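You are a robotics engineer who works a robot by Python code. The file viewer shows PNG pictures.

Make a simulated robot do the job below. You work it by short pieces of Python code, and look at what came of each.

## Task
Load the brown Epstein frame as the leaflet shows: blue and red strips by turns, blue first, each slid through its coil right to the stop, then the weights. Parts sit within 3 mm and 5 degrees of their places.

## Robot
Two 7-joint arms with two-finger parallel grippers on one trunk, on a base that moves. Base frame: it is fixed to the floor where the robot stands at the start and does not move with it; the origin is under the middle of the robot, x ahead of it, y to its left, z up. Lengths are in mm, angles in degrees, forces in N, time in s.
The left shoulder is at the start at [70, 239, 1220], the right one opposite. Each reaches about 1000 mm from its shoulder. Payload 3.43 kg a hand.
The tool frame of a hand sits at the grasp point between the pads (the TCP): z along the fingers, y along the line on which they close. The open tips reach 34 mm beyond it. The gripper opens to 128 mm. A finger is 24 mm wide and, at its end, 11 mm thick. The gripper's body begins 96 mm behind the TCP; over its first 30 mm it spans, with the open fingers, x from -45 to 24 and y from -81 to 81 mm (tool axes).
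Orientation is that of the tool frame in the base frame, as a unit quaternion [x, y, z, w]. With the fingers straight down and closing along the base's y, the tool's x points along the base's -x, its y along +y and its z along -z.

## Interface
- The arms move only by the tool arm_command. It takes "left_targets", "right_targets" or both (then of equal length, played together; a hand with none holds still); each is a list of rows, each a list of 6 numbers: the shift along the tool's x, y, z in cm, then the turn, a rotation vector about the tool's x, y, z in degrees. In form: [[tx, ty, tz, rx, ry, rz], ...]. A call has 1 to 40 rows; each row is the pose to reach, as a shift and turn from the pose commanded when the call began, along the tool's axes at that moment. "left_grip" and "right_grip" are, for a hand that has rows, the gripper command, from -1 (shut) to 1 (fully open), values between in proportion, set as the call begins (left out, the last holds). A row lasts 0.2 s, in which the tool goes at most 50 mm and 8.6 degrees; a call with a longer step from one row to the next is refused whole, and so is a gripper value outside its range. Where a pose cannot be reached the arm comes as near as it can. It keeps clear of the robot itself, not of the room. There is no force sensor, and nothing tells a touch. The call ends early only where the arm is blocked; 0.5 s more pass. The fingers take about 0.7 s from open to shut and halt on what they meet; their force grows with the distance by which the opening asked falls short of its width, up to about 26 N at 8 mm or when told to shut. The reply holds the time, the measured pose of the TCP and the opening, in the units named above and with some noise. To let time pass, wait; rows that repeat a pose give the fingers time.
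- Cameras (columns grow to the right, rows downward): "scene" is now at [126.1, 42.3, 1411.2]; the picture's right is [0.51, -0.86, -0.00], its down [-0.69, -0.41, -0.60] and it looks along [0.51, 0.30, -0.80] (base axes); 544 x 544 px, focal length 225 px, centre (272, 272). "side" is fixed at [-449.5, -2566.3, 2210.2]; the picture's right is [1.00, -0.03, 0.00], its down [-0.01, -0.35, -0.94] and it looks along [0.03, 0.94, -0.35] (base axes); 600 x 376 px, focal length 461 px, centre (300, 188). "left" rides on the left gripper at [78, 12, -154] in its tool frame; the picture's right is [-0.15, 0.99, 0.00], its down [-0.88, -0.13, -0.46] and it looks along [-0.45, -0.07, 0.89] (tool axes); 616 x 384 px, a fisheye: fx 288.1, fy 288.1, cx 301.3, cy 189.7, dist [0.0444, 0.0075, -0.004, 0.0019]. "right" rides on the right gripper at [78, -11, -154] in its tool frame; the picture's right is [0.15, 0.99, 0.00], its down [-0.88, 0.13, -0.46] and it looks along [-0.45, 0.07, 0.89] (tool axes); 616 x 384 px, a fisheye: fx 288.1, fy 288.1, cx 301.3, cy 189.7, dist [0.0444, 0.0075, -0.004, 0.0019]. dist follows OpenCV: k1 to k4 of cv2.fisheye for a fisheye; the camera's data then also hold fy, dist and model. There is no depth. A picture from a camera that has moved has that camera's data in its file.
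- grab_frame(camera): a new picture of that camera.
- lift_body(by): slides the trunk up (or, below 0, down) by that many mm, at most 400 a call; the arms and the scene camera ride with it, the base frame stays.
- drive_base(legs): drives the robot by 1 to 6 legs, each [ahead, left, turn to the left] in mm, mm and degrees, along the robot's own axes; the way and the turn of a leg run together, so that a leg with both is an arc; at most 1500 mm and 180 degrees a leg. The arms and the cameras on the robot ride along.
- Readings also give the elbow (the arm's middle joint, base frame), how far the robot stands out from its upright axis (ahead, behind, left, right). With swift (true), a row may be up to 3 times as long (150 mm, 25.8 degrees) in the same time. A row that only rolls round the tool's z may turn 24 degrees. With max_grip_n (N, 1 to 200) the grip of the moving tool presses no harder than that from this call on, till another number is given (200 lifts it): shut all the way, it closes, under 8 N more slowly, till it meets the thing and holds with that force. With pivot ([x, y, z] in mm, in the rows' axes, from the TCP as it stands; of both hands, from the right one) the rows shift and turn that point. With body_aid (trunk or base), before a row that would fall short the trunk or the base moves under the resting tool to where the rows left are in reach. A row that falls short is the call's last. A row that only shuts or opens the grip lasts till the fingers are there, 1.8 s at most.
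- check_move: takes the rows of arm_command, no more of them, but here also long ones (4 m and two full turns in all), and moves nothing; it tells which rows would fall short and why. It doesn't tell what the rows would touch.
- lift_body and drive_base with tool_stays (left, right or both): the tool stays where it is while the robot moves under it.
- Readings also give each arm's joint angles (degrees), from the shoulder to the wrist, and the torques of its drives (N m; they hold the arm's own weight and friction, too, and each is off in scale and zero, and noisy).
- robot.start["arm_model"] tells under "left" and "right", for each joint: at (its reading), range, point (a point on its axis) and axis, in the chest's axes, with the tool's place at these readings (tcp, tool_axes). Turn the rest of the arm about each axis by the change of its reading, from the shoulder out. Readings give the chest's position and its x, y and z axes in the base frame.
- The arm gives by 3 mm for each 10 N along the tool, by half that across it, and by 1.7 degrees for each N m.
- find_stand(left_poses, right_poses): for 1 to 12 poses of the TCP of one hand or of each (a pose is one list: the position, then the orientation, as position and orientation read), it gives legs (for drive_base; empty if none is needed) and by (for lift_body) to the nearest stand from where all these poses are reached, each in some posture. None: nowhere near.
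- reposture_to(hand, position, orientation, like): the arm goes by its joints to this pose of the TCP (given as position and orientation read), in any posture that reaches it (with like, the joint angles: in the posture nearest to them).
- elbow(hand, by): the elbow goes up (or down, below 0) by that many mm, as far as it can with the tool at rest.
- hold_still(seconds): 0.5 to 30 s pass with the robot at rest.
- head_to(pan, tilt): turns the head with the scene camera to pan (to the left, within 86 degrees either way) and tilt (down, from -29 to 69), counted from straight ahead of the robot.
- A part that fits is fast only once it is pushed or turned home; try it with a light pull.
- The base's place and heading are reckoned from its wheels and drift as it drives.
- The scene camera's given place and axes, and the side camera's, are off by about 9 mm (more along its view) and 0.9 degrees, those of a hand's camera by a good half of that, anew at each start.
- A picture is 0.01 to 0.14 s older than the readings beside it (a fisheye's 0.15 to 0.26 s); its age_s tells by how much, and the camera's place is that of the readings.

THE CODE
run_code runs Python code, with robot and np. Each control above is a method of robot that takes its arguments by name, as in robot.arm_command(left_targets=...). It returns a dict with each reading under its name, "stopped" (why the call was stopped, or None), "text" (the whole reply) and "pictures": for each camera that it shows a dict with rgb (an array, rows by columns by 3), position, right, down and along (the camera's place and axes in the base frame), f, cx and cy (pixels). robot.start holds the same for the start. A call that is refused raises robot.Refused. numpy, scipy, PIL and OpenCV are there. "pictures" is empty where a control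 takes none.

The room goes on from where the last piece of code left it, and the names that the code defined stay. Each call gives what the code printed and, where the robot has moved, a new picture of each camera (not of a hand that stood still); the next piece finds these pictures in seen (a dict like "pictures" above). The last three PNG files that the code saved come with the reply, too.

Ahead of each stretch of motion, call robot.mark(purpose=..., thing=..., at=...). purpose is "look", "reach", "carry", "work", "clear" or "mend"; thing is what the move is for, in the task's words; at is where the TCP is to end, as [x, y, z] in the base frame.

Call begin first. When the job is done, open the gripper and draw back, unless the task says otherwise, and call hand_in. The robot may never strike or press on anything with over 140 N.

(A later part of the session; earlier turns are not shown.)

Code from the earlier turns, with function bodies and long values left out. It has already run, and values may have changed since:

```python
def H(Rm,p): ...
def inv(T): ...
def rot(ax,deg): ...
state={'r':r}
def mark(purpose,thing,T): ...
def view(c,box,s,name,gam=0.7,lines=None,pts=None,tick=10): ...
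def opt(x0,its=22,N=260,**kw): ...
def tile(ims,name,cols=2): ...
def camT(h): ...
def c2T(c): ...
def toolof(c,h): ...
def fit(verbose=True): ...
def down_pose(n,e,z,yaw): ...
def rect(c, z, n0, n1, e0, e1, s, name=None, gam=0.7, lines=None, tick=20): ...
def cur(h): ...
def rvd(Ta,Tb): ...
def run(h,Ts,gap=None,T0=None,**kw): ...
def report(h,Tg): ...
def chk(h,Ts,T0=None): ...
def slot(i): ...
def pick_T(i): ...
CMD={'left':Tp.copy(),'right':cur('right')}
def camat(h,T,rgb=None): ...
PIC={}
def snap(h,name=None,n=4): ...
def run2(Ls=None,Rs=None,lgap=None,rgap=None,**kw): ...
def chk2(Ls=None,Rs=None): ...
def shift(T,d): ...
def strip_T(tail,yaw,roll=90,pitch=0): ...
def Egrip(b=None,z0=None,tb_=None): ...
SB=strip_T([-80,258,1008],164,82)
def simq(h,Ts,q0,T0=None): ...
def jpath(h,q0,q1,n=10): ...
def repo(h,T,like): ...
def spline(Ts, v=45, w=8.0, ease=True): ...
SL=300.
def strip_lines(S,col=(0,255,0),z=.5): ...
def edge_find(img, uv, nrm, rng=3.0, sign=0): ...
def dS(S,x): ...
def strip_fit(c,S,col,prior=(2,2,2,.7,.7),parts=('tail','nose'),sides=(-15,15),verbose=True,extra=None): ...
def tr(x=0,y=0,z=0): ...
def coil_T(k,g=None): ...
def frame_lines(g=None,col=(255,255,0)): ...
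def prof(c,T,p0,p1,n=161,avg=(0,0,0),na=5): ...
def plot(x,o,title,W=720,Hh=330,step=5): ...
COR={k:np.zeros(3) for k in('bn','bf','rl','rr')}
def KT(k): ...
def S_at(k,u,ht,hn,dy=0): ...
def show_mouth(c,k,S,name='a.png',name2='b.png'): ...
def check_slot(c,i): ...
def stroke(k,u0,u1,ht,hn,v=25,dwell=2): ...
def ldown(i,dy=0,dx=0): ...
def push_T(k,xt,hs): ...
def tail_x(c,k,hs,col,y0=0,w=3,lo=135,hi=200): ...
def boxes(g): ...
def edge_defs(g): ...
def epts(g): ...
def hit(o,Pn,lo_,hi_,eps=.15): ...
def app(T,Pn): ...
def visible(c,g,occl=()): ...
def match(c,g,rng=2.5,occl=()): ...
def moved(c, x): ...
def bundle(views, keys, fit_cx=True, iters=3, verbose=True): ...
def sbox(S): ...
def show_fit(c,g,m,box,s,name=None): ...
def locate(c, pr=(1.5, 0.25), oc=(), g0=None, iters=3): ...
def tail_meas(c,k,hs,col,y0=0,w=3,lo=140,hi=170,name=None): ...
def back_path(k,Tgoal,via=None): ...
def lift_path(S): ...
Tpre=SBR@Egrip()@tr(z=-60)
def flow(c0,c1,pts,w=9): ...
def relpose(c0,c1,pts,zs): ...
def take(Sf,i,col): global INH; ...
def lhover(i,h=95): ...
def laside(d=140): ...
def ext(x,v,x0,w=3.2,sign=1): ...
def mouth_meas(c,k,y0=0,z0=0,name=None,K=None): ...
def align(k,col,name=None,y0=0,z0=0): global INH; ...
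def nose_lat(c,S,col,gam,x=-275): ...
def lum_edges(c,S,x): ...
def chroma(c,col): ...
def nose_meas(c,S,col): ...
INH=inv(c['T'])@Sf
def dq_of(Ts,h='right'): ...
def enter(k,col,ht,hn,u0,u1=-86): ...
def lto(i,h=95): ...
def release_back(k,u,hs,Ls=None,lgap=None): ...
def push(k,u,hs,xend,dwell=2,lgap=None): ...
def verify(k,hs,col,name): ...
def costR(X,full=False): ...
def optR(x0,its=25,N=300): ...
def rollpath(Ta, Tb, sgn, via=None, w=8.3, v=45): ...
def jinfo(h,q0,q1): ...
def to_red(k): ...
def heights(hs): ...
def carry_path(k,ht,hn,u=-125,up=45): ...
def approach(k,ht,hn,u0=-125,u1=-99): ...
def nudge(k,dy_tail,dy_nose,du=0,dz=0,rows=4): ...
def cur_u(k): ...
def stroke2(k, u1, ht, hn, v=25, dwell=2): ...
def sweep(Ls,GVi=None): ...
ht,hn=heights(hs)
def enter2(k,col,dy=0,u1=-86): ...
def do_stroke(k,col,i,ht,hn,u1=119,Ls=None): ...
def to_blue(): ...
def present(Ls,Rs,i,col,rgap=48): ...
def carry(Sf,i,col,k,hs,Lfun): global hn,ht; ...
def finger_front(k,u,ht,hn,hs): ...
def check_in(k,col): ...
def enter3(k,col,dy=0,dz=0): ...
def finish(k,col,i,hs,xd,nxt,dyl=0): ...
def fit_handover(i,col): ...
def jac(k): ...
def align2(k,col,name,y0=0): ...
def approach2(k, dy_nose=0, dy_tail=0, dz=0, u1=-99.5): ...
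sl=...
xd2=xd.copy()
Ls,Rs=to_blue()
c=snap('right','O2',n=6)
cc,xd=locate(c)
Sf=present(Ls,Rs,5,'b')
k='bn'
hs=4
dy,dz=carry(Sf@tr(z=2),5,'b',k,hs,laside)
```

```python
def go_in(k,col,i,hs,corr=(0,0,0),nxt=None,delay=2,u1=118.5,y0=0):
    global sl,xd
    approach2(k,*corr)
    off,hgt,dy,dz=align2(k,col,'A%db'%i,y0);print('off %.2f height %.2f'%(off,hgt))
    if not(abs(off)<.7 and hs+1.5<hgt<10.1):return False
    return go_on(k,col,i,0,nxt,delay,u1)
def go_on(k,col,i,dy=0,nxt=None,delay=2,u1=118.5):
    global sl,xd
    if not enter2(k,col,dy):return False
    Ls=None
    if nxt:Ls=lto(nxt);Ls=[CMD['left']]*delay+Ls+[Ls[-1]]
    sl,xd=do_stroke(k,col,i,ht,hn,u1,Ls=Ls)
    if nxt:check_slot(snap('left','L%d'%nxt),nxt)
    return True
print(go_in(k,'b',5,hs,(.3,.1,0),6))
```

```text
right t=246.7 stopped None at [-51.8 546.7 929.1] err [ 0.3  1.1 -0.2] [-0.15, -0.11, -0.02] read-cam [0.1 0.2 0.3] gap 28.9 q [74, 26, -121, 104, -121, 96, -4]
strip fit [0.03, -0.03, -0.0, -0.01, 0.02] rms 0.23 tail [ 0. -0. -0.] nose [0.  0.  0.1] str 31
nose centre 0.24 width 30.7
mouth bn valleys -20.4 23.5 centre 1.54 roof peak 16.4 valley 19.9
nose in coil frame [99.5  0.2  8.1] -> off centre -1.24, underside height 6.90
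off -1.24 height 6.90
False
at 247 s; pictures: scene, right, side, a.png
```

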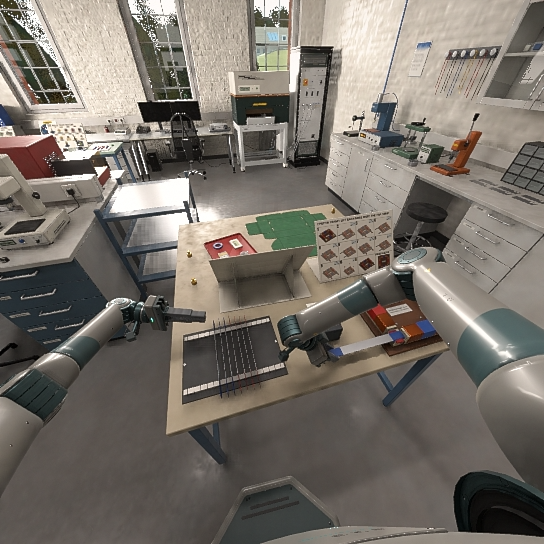

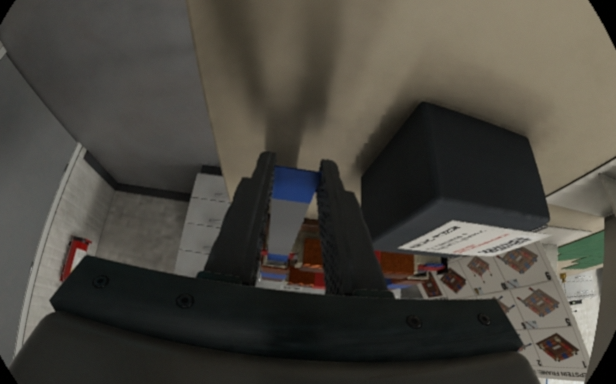

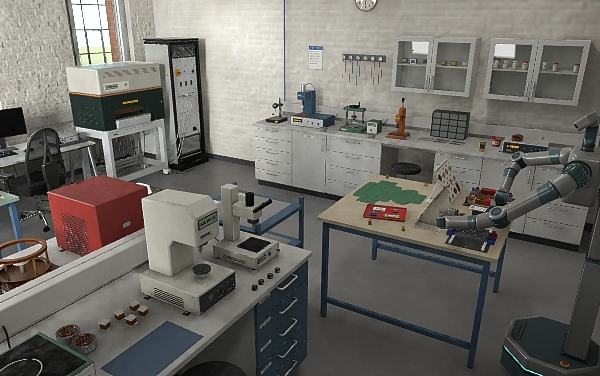

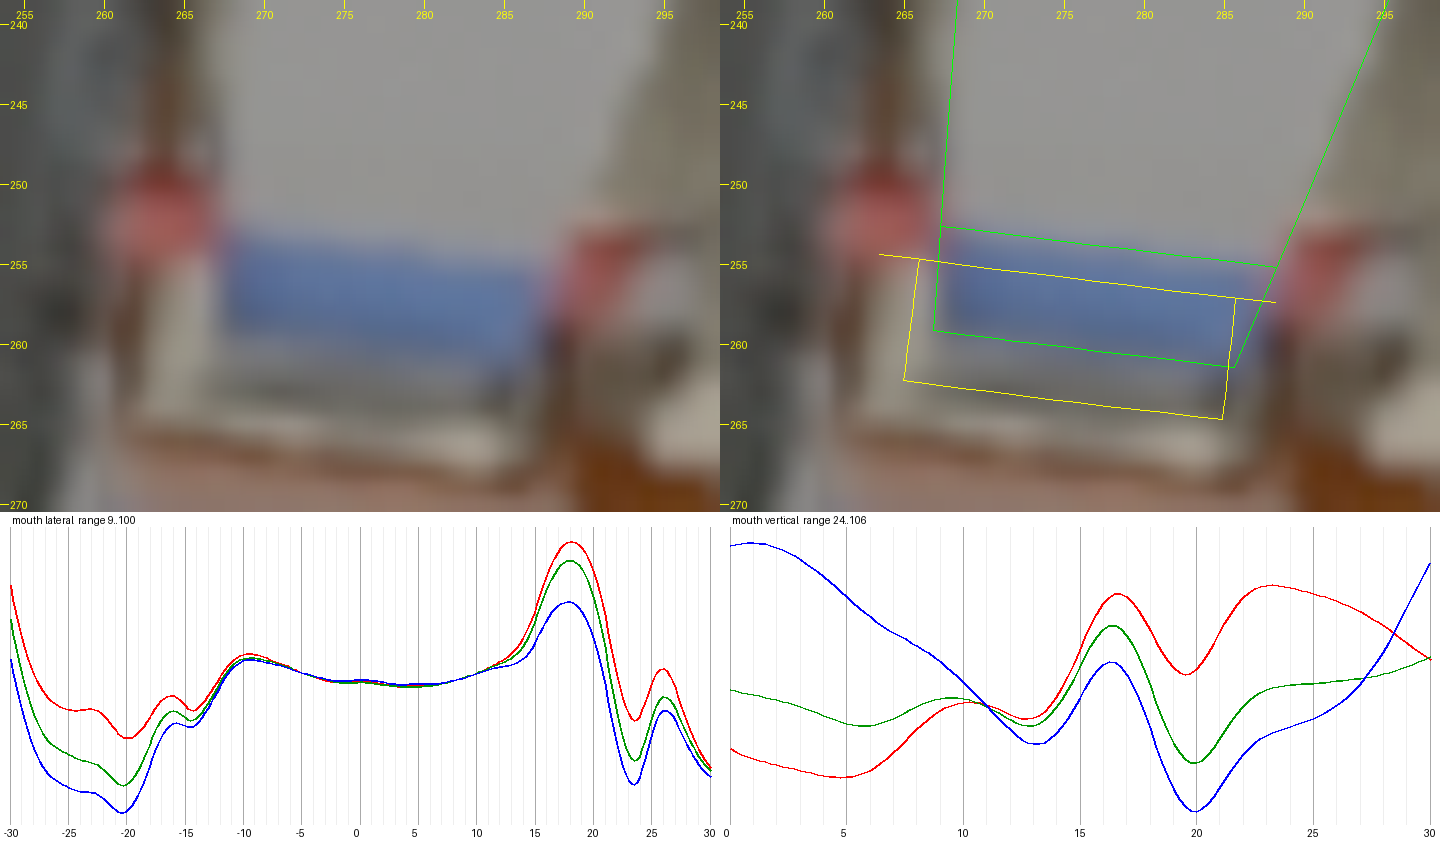

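```python
def smart_nudge(k,dn,du=2.,dz=0):
    sens,dq=jac(k);z=np.zeros(3);f=dq(np.array([-1.,0,0]),z);best=None
    for dt in np.linspace(-1,1.5,26)*dn:
        d=f*du+dq(np.array([0,dt,dz]),z)+dq(z,np.array([0,0,-(dn-dt)/300]))
        rev=np.where((d*f<0)|(np.abs(f)<.01),np.abs(d),0);cost=(rev*np.abs(sens[:,1])).sum()+.1*abs(dt-dn*.5)
        if best is None or cost<best[0]:best=(cost,dt)
    print('cost %.2f tail %.2f'%best)
    K=KT(k);S=CMD['right']@INH;S2=shift(S,K[:3,1]*best[1]-K[:3,0]*du+K[:3,2]*dz)@H(rot([0,0,1],-np.degrees((dn-best[1])/SL)),[0,0,0])
    run2(Rs=[S2@inv(INH)]*3)
smart_nudge(k,1.0,2,0.3)
off,hgt,dy,dz=align2(k,'b','A5c',1);print(off,hgt)
if abs(off)<.7 and hs+1.5<hgt<10.1:
    COR[k][1]+=.6;print(go_on(k,'b',5,0,6))
```

```text
cost 0.00 tail 0.50
right t=247.9 stopped None at [-52.2 550.2 928.7] err [-0.6  2.5 -0.9] [-0.26, -0.09, 0.06] read-cam [ 0.5 -1.9  2.1] gap 28.9 q [74, 26, -121, 104, -121, 96, -4]
strip fit [-0.31, 0.02, -0.16, 0.04, 0.05] rms 0.24 tail [-0.3  0.  -0.2] nose [-0.3 -0.2  0.1] str 30
nose centre 0.09 width 30.1
mouth bn valleys -20.5 23.6 centre 1.52 roof peak 15.2 valley 19.2
nose in coil frame [97.2  1.   8.5] -> off centre -0.46, underside height 8.21
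-0.45627854832629455 8.211015343625462
right t=249.1 stopped None at [-52.2 560.3 931.2] err [-0.8  1.5  1.6] [-0.3, -0.07, 0.1] read-cam [ 2.2 -0.9 -1.4] gap 28.9 q [74, 28, -121, 104, -121, 96, -5]
strip fit [-0.05, 0.01, -0.15, 0.03, 0.26] rms 0.25 tail [-0.   0.  -0.2] nose [-0.  -0.2  1.2] str 32
mouth bn valleys -21.4 21.8 centre 0.18 roof peak 16.0 valley 20.0
slip -0.0 lag -1.0 [24.76, -0.65, 8.1, 3.9, -0.42, 0.62, -0.22]
left t=253.4 stopped None at [-162.4  171.7 1006. ] err [0.1 0.5 1. ] [0.25, -0.02, 0.26] read-cam [-1.9 -0.1  0.6] gap 12.2 q [74, 30, -98, 101, 73, -78, 79]
right t=253.4 stopped None at [-49.9 765.1 930.4] err [-2.2  1.8  0.9] [-0.23, -0.12, -0.15] read-cam [ 1.5 -1.4 -1.2] gap 28.9 q [76, 50, -124, 102, -131, 84, -24]
strip fit [-1.26, -0.02, -0.47, -0.01, 0.05] rms 0.21 tail [-1.3 -0.  -0.5] nose [-1.3  0.  -0.2] str 26
slip [-1.3 -0.  -0.5]
locate 111 med 0.22 [-0.82, -1.15, -0.26, -0.02, -0.3, -0.16]
real tail [179.6  -0.4   6.5] nose [-120.4    0.4    8. ] [21.87, 0.27, 8.56, 2.41, -0.7, 0.53, -0.2]
slot 6 top edge y [-2.  -1.8 -1.7] expected lean -0.2 paint edge 1.0
True
at 253 s; pictures: scene, right, left, side, b.png, a.png
```

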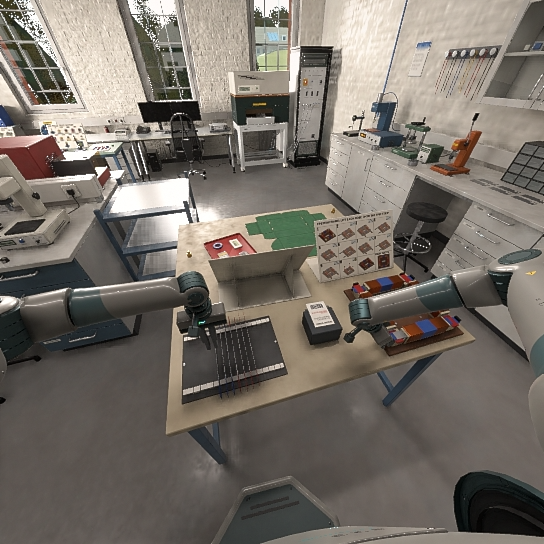

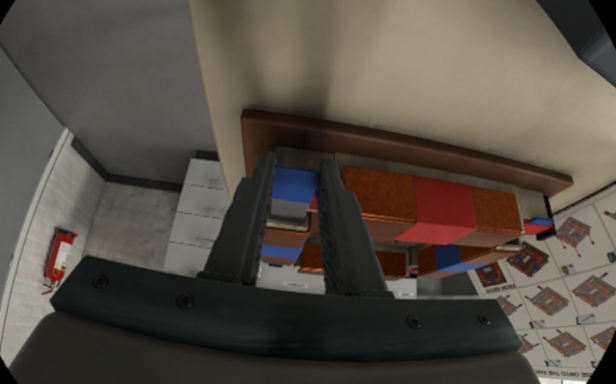

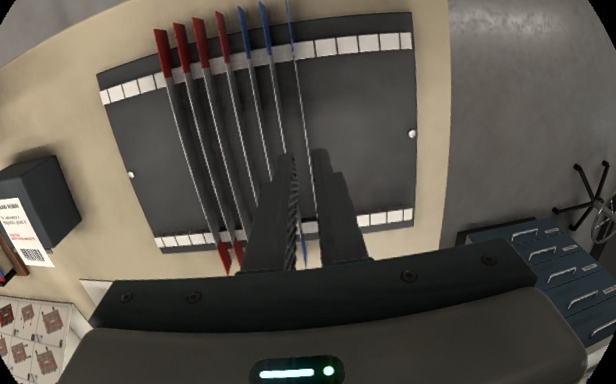

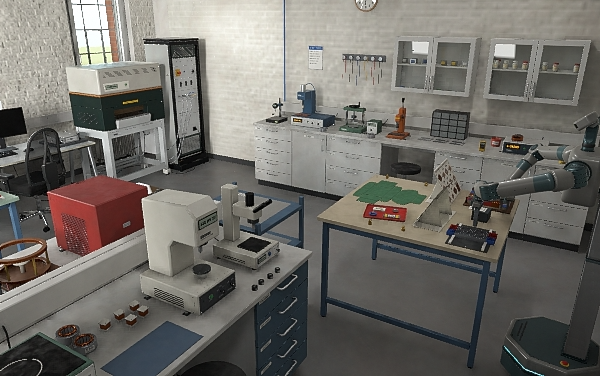

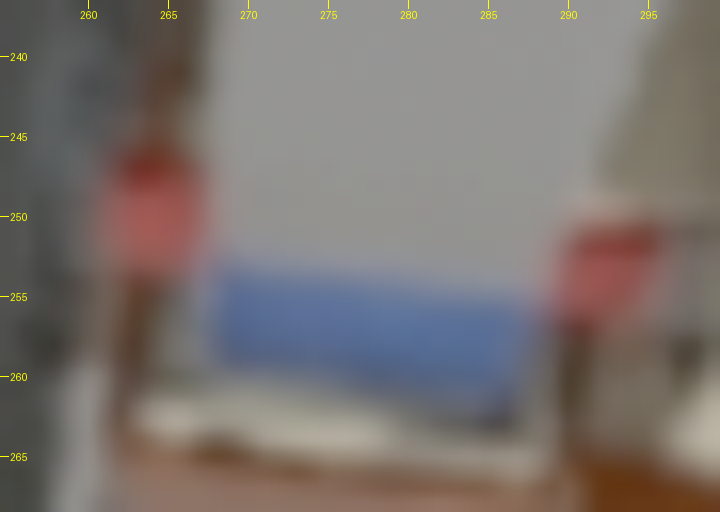

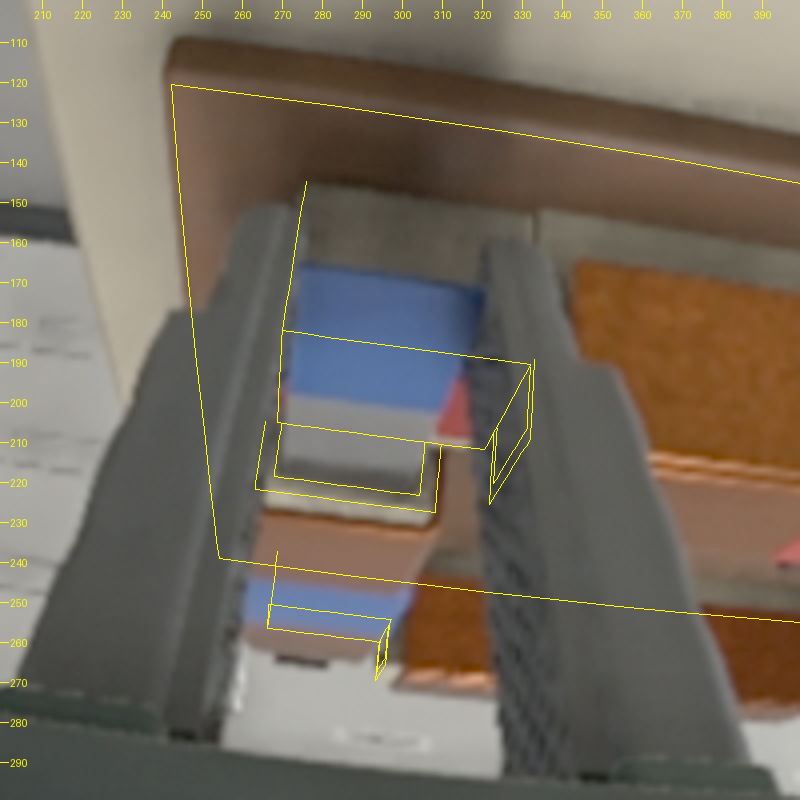

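```python
xe=finish(k,'b',5,hs,xd,6)
```

```text
COR x -1.4656606838871666 u 118.83130182126655
left t=254.9 stopped None at [-162.6  173.1  911.8] err [-0.1  1.9  1.8] [0.13, -0.13, 0.2] read-cam [-1.2  0.8 -0.1] gap 12.2 q [67, 27, -101, 92, 68, -70, 76]
right t=254.9 stopped None at [-49.9 735.1 936.4] err [-1.6  0.7 -0.7] [-0.25, -0.05, -0.06] read-cam [-0.3 -1.9  0.7] gap 40.9 q [76, 48, -123, 104, -130, 87, -21]
left t=257.0 stopped None at [-163.4  172.3  910.8] err [-0.9  1.1  0.8] [0.11, -0.16, 0.26] read-cam [-0.9 -0.7  1. ] gap 0.3 q [67, 26, -101, 92, 68, -70, 76]
right t=257.0 stopped None at [-47.4 776.3 938.4] err [ 0.1 -0.3  1.2] [-0.38, -0.13, -0.1] read-cam [-0.  -1.6 -1.2] gap 12.2 q [77, 52, -123, 102, -131, 83, -26]
left gap 0.3
locate 125 med 0.23 [-1.4, -3.61, -0.23, -0.04, -0.32, -0.04]
TAIL bn 155.2 torques [20.89, 2.91, 7.15, 1.75, -0.69, 0.64, -0.16]
at 257 s; pictures: scene, right, left, side, b.png, a.png
```

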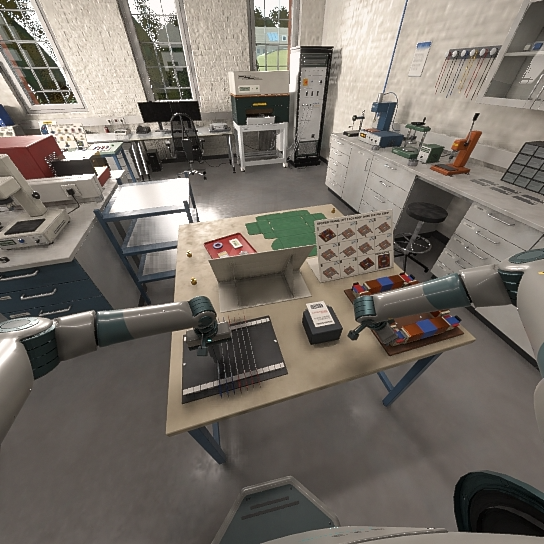

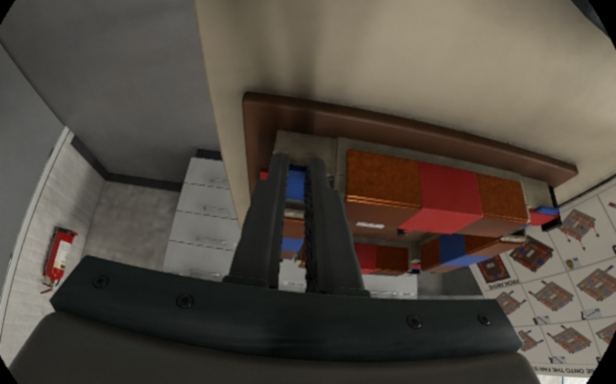

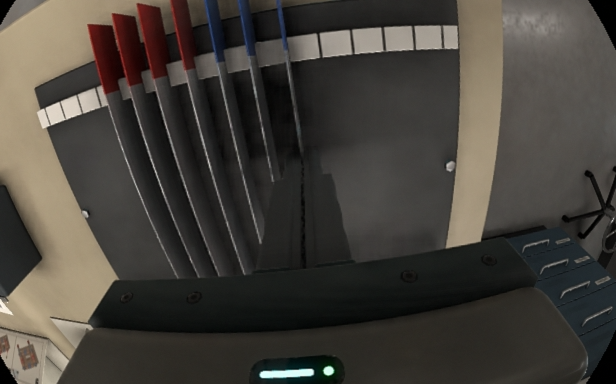

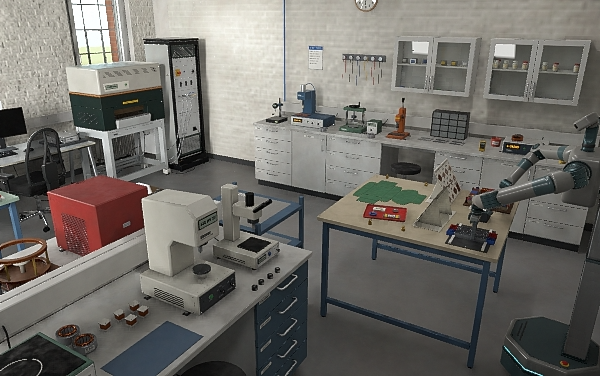

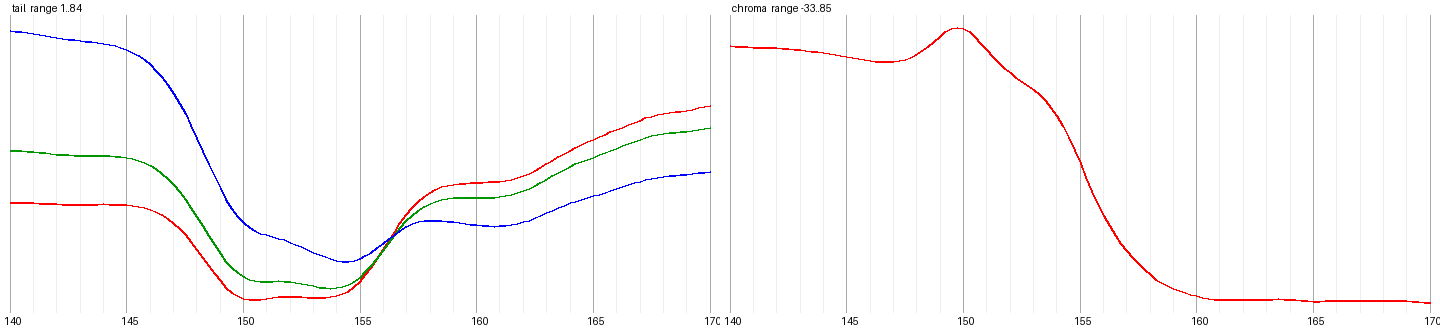

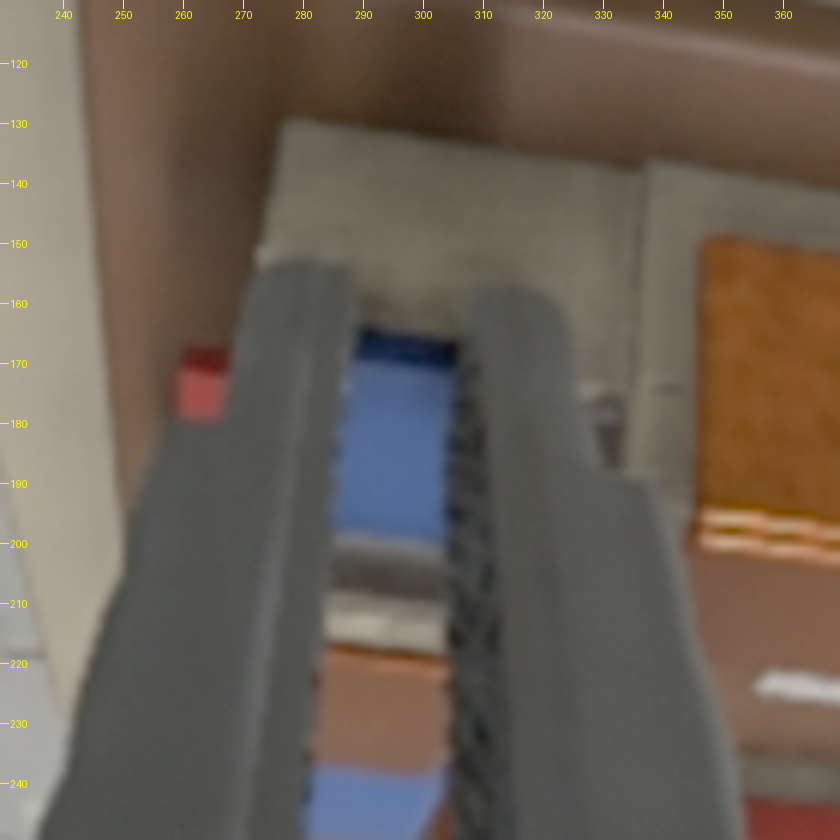

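```python
cc=PIC['V5c'];p=(inv(coil_T('bn'))@np.r_[cc['position'],1])[:3];r=(p[0]-149)/(p[2]-4);print('ratio',r,'stack',8.1/r)
mark('reach','tail of blue strip 6',SB@Egrip())
Rs=back_path('bn',Tpre);Ls=lift_path(SB);print(len(Rs),len(Ls),simq('right',Rs,state['r']['right_joint angles']))
Sf=present(Ls,Rs,6,'b')
```

```text
ratio 1.8040932231683082 stack 4.489790159388194
14 13 (array([  85.,    2., -119.,  129., -141.,   99.,  -32.]), 11, np.float64(0.0), array([ -60.,  510., 1376.]))
left t=261.3 stopped None at [-213.4  267.6 1012.7] err [-0.8  0.5  0.8] [0.14, 0.02, 0.1] read-cam [-1.4 -0.6  0.3] gap 0.3 q [44, 22, -58, 56, 135, -72, -13]
right t=261.3 stopped None at [ -44.2  257.4 1072.6] err [-1.5  3.2  0.2] [-0.06, -0.06, -0.23] read-cam [ 0.7 -1.1 -0.7] gap 47.9 q [85, 3, -120, 130, -142, 99, -31]
strip fit [0.94, 3.48, -0.85, 0.65, -0.2] rms 0.09 tail [ 0.9  3.5 -0.8] nose [ 1.   0.1 -1.9] str 38
strip fit [0.18, 0.02, 0.12, 0.01, -0.02] rms 0.09 tail [0.2 0.  0.1] nose [ 0.2 -0.   0. ] str 38
from nominal [ 1.1  3.5 -0.7] [-0.  -0.1  0.7]
at 261 s; pictures: scene, right, left, side, a.png
```

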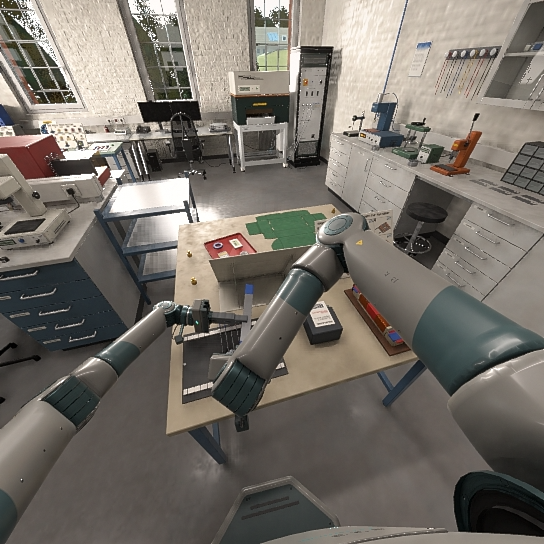

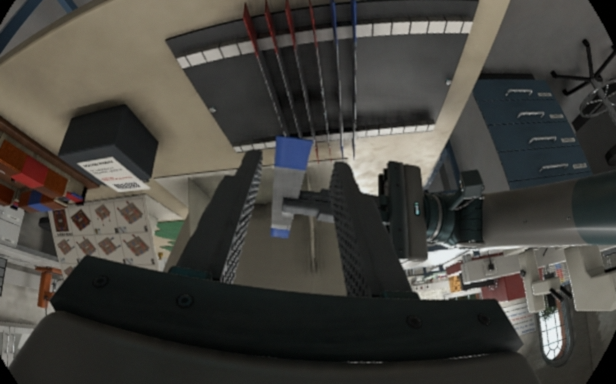

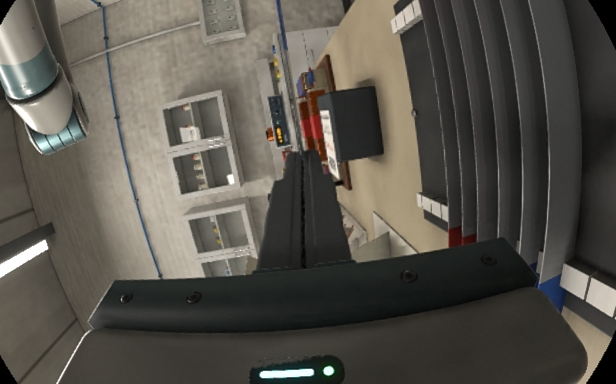

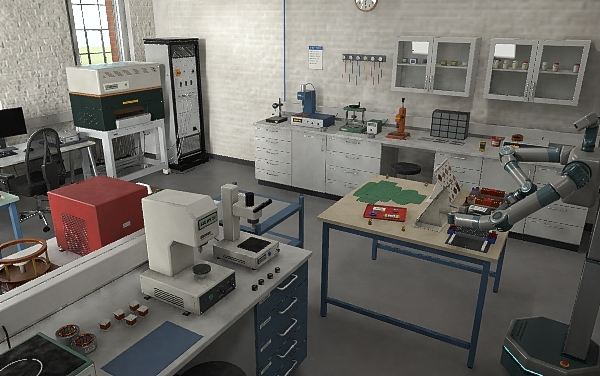

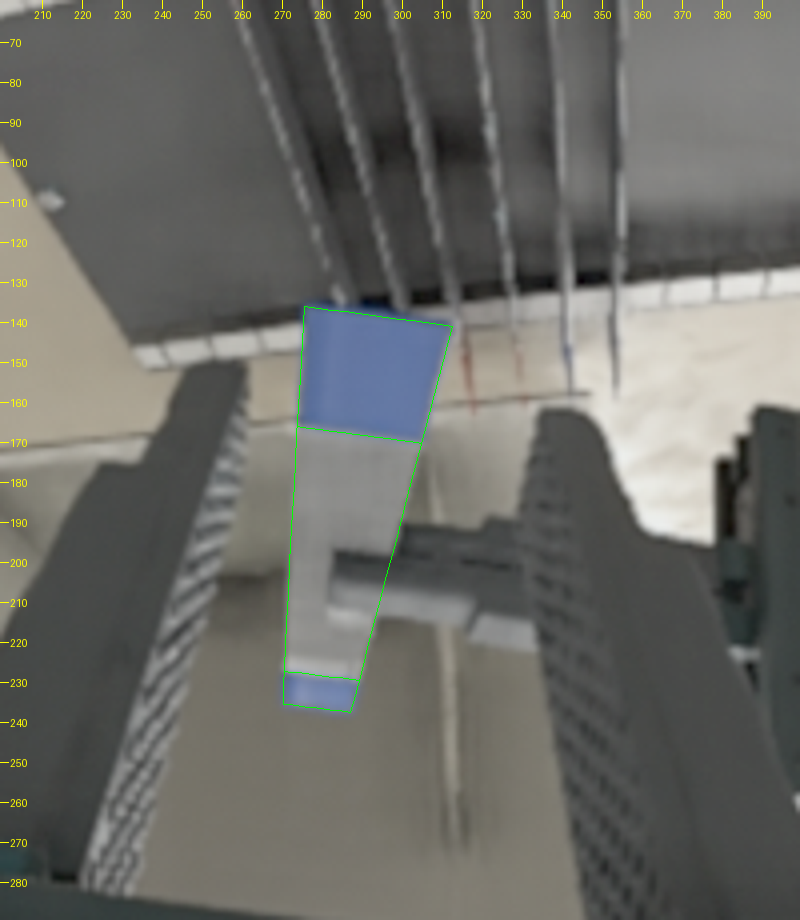

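```python
k='bf';hs=4
print(COR[k])
dy,dz=carry(Sf@tr(z=1),6,'b',k,hs,laside);print(dy,dz)
print(finger_front(k,118,ht,hn,hs))
```

```text
[-2.4  1.1 -0.7]
right t=262.4 stopped None at [ -78.7  263.3 1025.3] err [-0.7  2.1 -0. ] [0.07, -0.11, -0.15] read-cam [-0.7 -1.7 -0.7] gap 47.9 q [82, 5, -124, 122, -147, 91, -35]
right t=263.5 stopped None at [ -80.8  262.9 1025.6] err [-2.8  1.6  0.2] [0.08, -0.27, -0.32] read-cam [ 0.8 -1.8 -0.3] gap 29.2 q [82, 5, -123, 122, -147, 91, -36]
left t=264.1 stopped None at [-212.8  268.8 1013.9] err [-0.2  1.6  2. ] [0.18, -0.01, -0.06] read-cam [-1.2 -0.1 -0.9] gap 12.1 q [44, 22, -58, 56, 135, -72, -13]
strip fit [1.06, -0.06, 0.64, -0.34, 0.11] rms 0.27 tail [ 1.1 -0.1  0.6] nose [1.1 1.7 1.2] str 35
[[ -72.  279. 1008. -360.  361. 1008.]
 [-112.  322.  998. -373.  471.  994.]
 [-158.  359.  989. -372.  570.  982.]
 [-204.  396.  979. -357.  654.  973.]
 [-249.  433.  969. -332.  722.  965.]
 [-295.  471.  960. -302.  771.  960.]
 [-302.  500.  914. -296.  800.  915.]
 [-301.  520.  914. -296.  820.  915.]
 [-301.  524.  914. -296.  824.  915.]]
left t=268.3 stopped None at [-250.7  133.7 1031.6] err [ 0.1 -0.2  0.3] [0.2, 0.0, -0.08] read-cam [-0.8  0.   1.1] gap 12.1 q [48, 28, -55, 44, 138, -88, -18]
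right t=268.3 stopped None at [-302.7  527.5  928.4] err [-1.5  1.9  0.6] [0.06, -0.24, 0.25] read-cam [ 1.6 -1.3 -0.2] gap 29.2 q [71, 4, -112, 40, -116, 85, -47]
strip fit [-0.12, -0.09, -0.02, 0.16, -0.07] rms 0.22 tail [-0.1 -0.1 -0. ] nose [-0.1 -0.9 -0.4] str 34
nose centre 0.04 width 30.2
mouth bf valleys -20.0 23.0 centre 1.53 roof peak 14.8 valley 18.6
nose in coil frame [124.9  -0.9   8. ] -> off centre -2.45, underside height 8.27
1.5086500723843392 -0.7255012162361929
finger front below the stack top 151.0, lowest -11.9
at 268 s; pictures: scene, right, left, side, a.png
```

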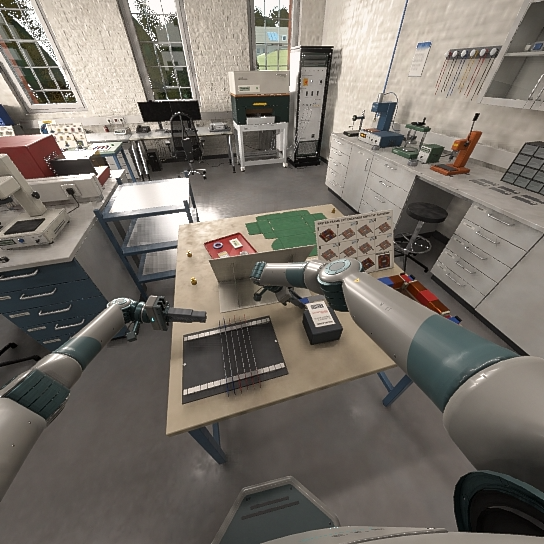

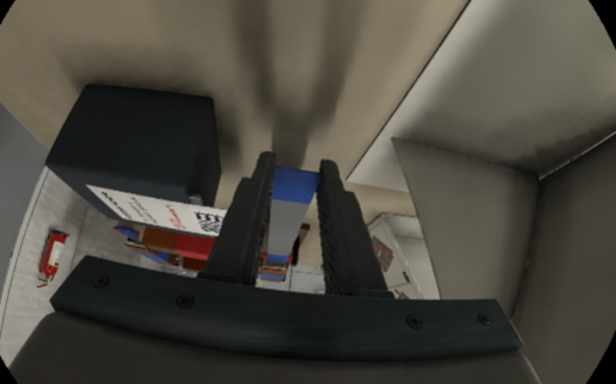

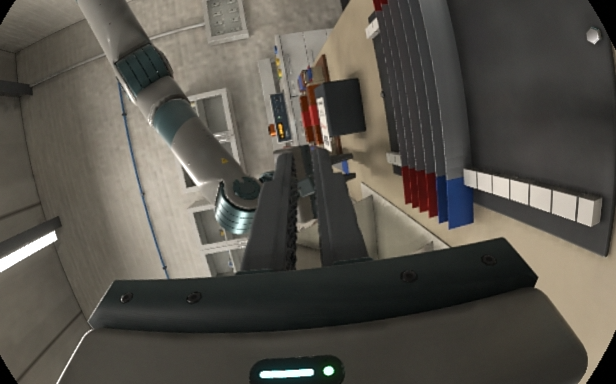

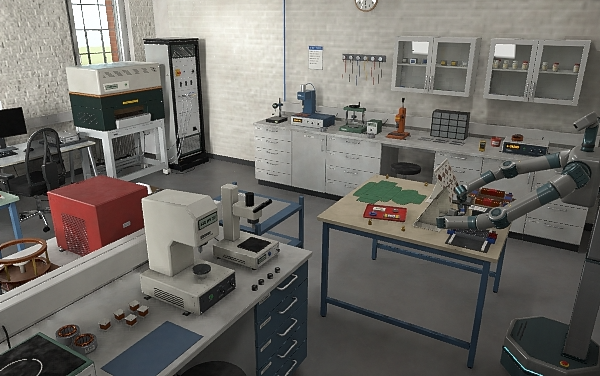

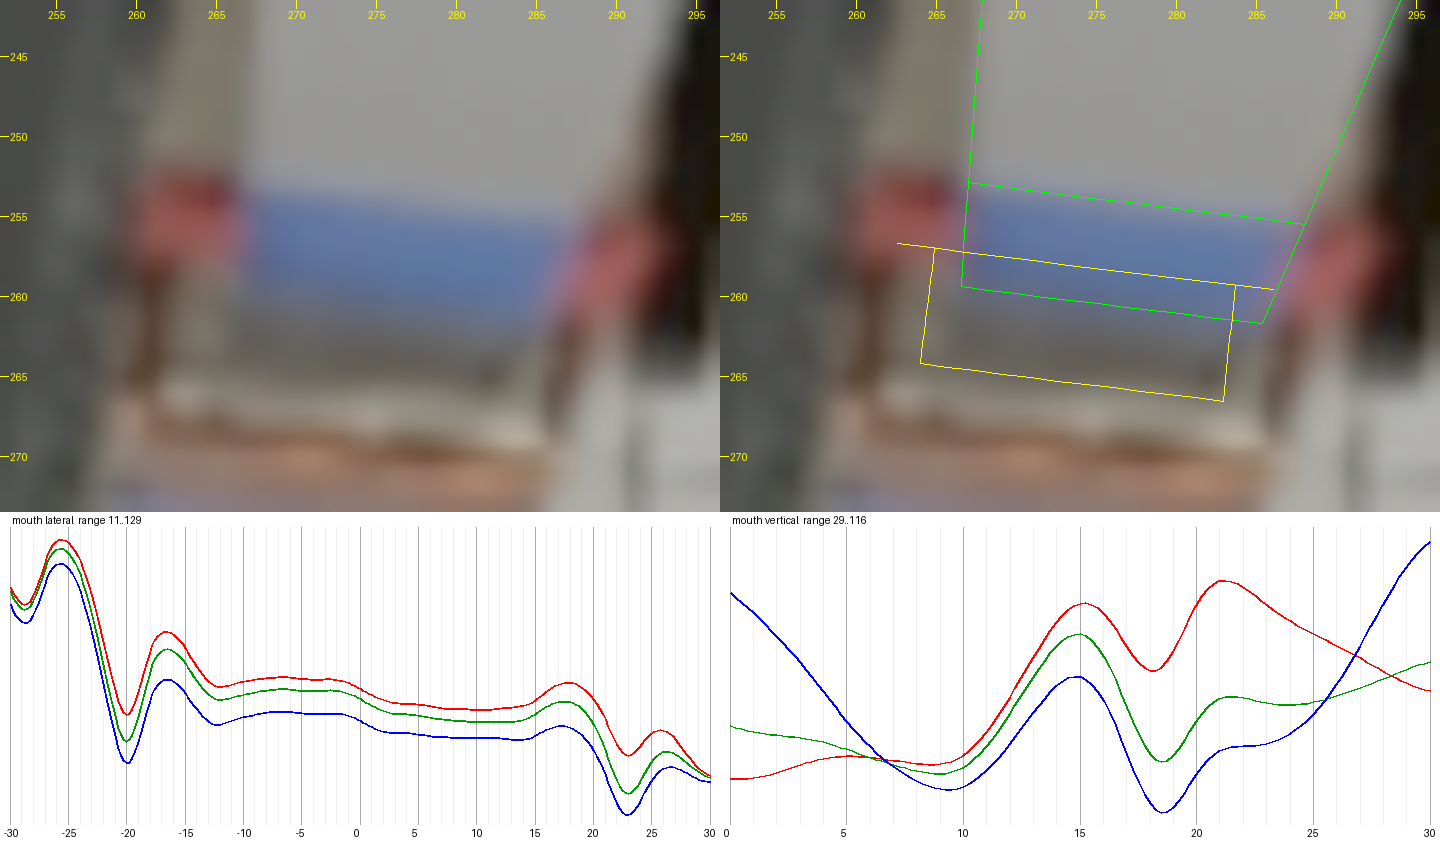

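```python
print(go_in(k,'b',6,hs,(2.3,.3,0),12,delay=3,y0=1))
```

```text
right t=269.6 stopped None at [-299.6  552.9  928.1] err [0.8 2.  0.3] [0.01, -0.26, 0.01] read-cam [-1.4 -1.8  0.1] gap 29.2 q [71, 7, -112, 42, -117, 84, -47]
strip fit [0.15, 0.07, 0.07, 0.05, -0.04] rms 0.23 tail [0.2 0.1 0.1] nose [ 0.2 -0.2 -0.1] str 36
nose centre -0.01 width 30.4
mouth bf valleys -20.3 21.5 centre 0.61 roof peak 16.5 valley 20.1
nose in coil frame [99.7  1.2  7.9] -> off centre 0.56, underside height 6.55
off 0.56 height 6.55
right t=270.7 stopped None at [-300.1  563.5  927.6] err [ 0.1 -1.1 -0.3] [-0.05, -0.28, 0.16] read-cam [-0.2  0.2  0.3] gap 29.2 q [71, 8, -112, 43, -117, 84, -47]
strip fit [-0.16, -0.06, -0.26, -0.01, 0.39] rms 0.22 tail [-0.2 -0.1 -0.3] nose [-0.1 -0.   1.8] str 34
mouth bf valleys -20.4 21.8 centre 0.71 roof peak 15.2 valley 18.6
slip -0.2 lag 1.0 [31.83, -3.2, 6.38, -0.5, -0.81, 0.28, -0.15]
left t=275.2 stopped None at [-160.5  296.9 1005.4] err [-0.1 -0.3  0.4] [0.23, -0.08, -0.09] read-cam [0.4 0.5 0.7] gap 12.1 q [76, 13, -100, 90, 76, -77, 84]
right t=275.2 stopped None at [-297.4  772.5  927.9] err [-0.4  3.4  0.1] [-0.33, -0.25, -0.21] read-cam [ 0.6 -1.9  0.4] gap 29.1 q [71, 21, -112, 36, -116, 71, -62]
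strip fit [-0.54, -0.07, -0.45, 0.03, 0.36] rms 0.27 tail [-0.5 -0.1 -0.4] nose [-0.5 -0.2  1.5] str 25
slip [-0.5 -0.1 -0.4]
locate 112 med 0.24 [-1.82, -1.76, -0.19, -0.1, -0.29, -0.35]
real tail [180.3  -0.7   5.8] nose [-119.6    1.     8.5] [32.95, 2.33, 4.86, -2.95, -1.68, 0.41, -0.22]
slot 12 top edge y [-0.3 -0.4 -0.5] expected lean -1.1 paint edge -1.2
True
at 275 s; pictures: scene, right, left, side, b.png, a.png
```

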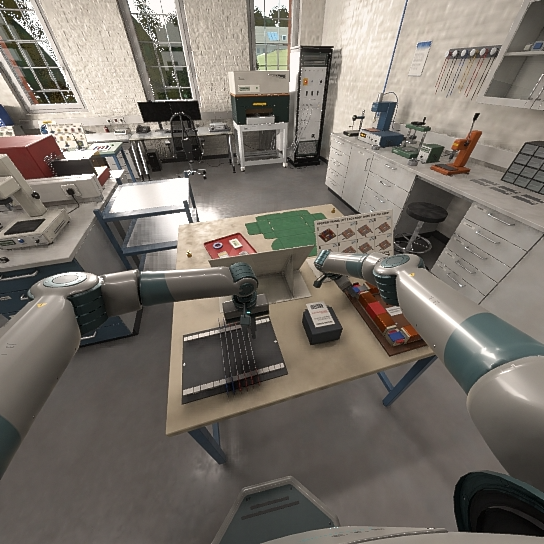

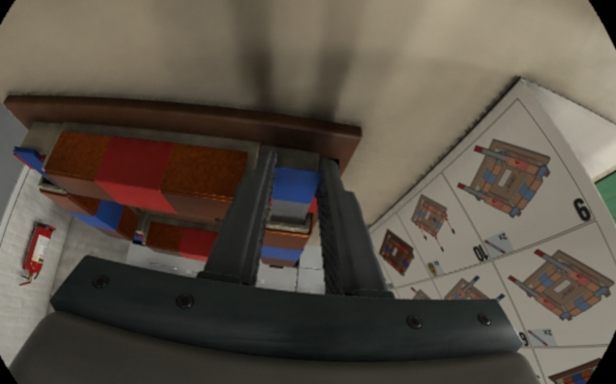

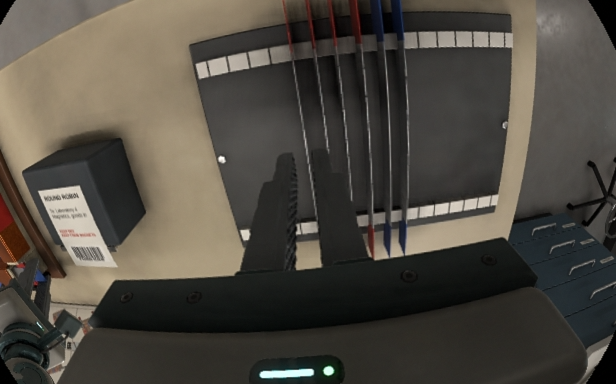

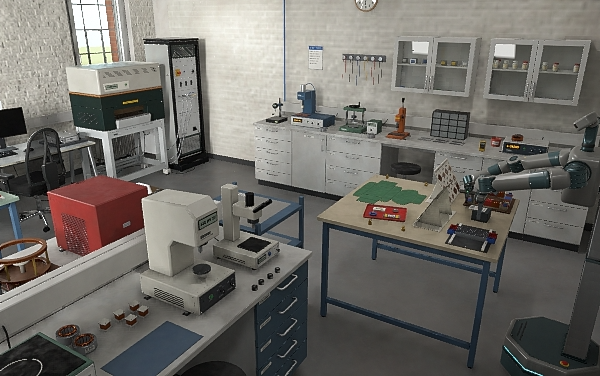

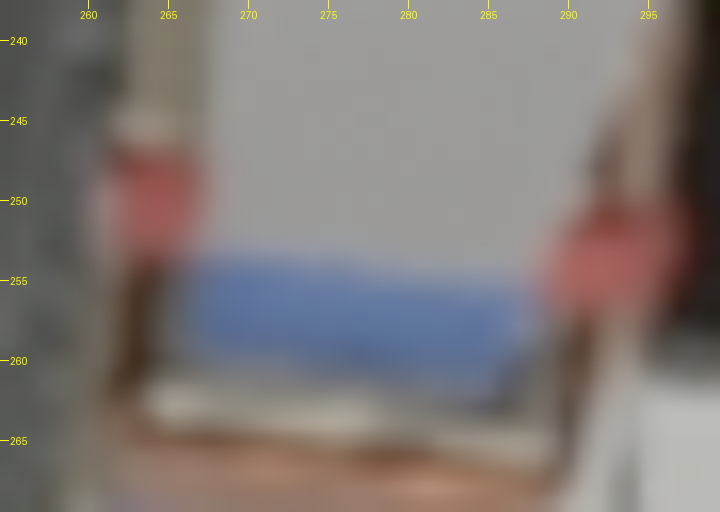

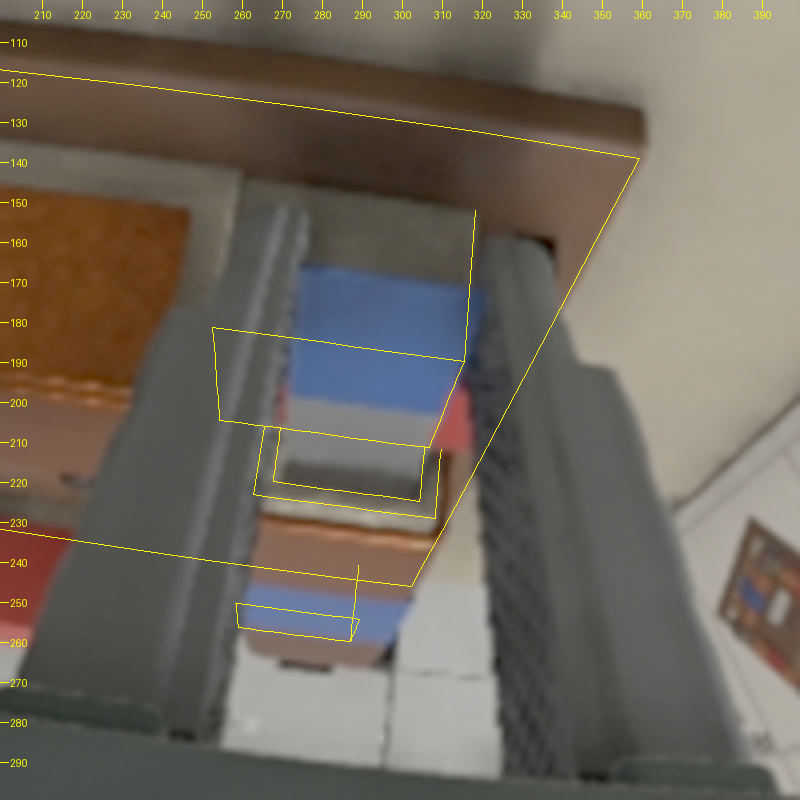

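```python
xe=finish(k,'b',6,hs,xd,12)
```

```text
COR x -2.0962353627213948 u 118.83702578261028
left t=277.4 stopped None at [-159.6  298.   911.3] err [0.7 0.8 1.3] [0.29, -0.09, -0.08] read-cam [ 0.3 -1.   0.5] gap 12.1 q [69, 11, -104, 81, 71, -70, 81]
right t=277.4 stopped None at [-297.5  741.1  937.2] err [-0.   1.6  0.9] [-0.08, 0.16, -0.03] read-cam [-0.1 -0.6 -0.3] gap 41.4 q [72, 21, -112, 42, -117, 75, -58]
left t=279.5 stopped None at [-160.1  298.3  911.4] err [0.3 1.1 1.4] [0.4, -0.1, 0.03] read-cam [ 0.3 -1.   0.4] gap 0.2 q [69, 11, -103, 81, 71, -70, 80]
right t=279.5 stopped None at [-298.6  779.5  937. ] err [-1.8 -2.1  0.6] [-0.35, 0.02, -0.03] read-cam [ 1.3 -2.2 -0.3] gap 11.9 q [72, 23, -112, 38, -116, 72, -62]
left gap 0.2
locate 137 med 0.24 [-1.56, -6.14, -0.06, -0.01, -0.05, -0.13]
TAIL bf 155.2 torques [31.28, 3.82, 4.9, -2.98, -1.4, 0.11, -0.21]
at 280 s; pictures: scene, right, left, side, b.png, a.png
```

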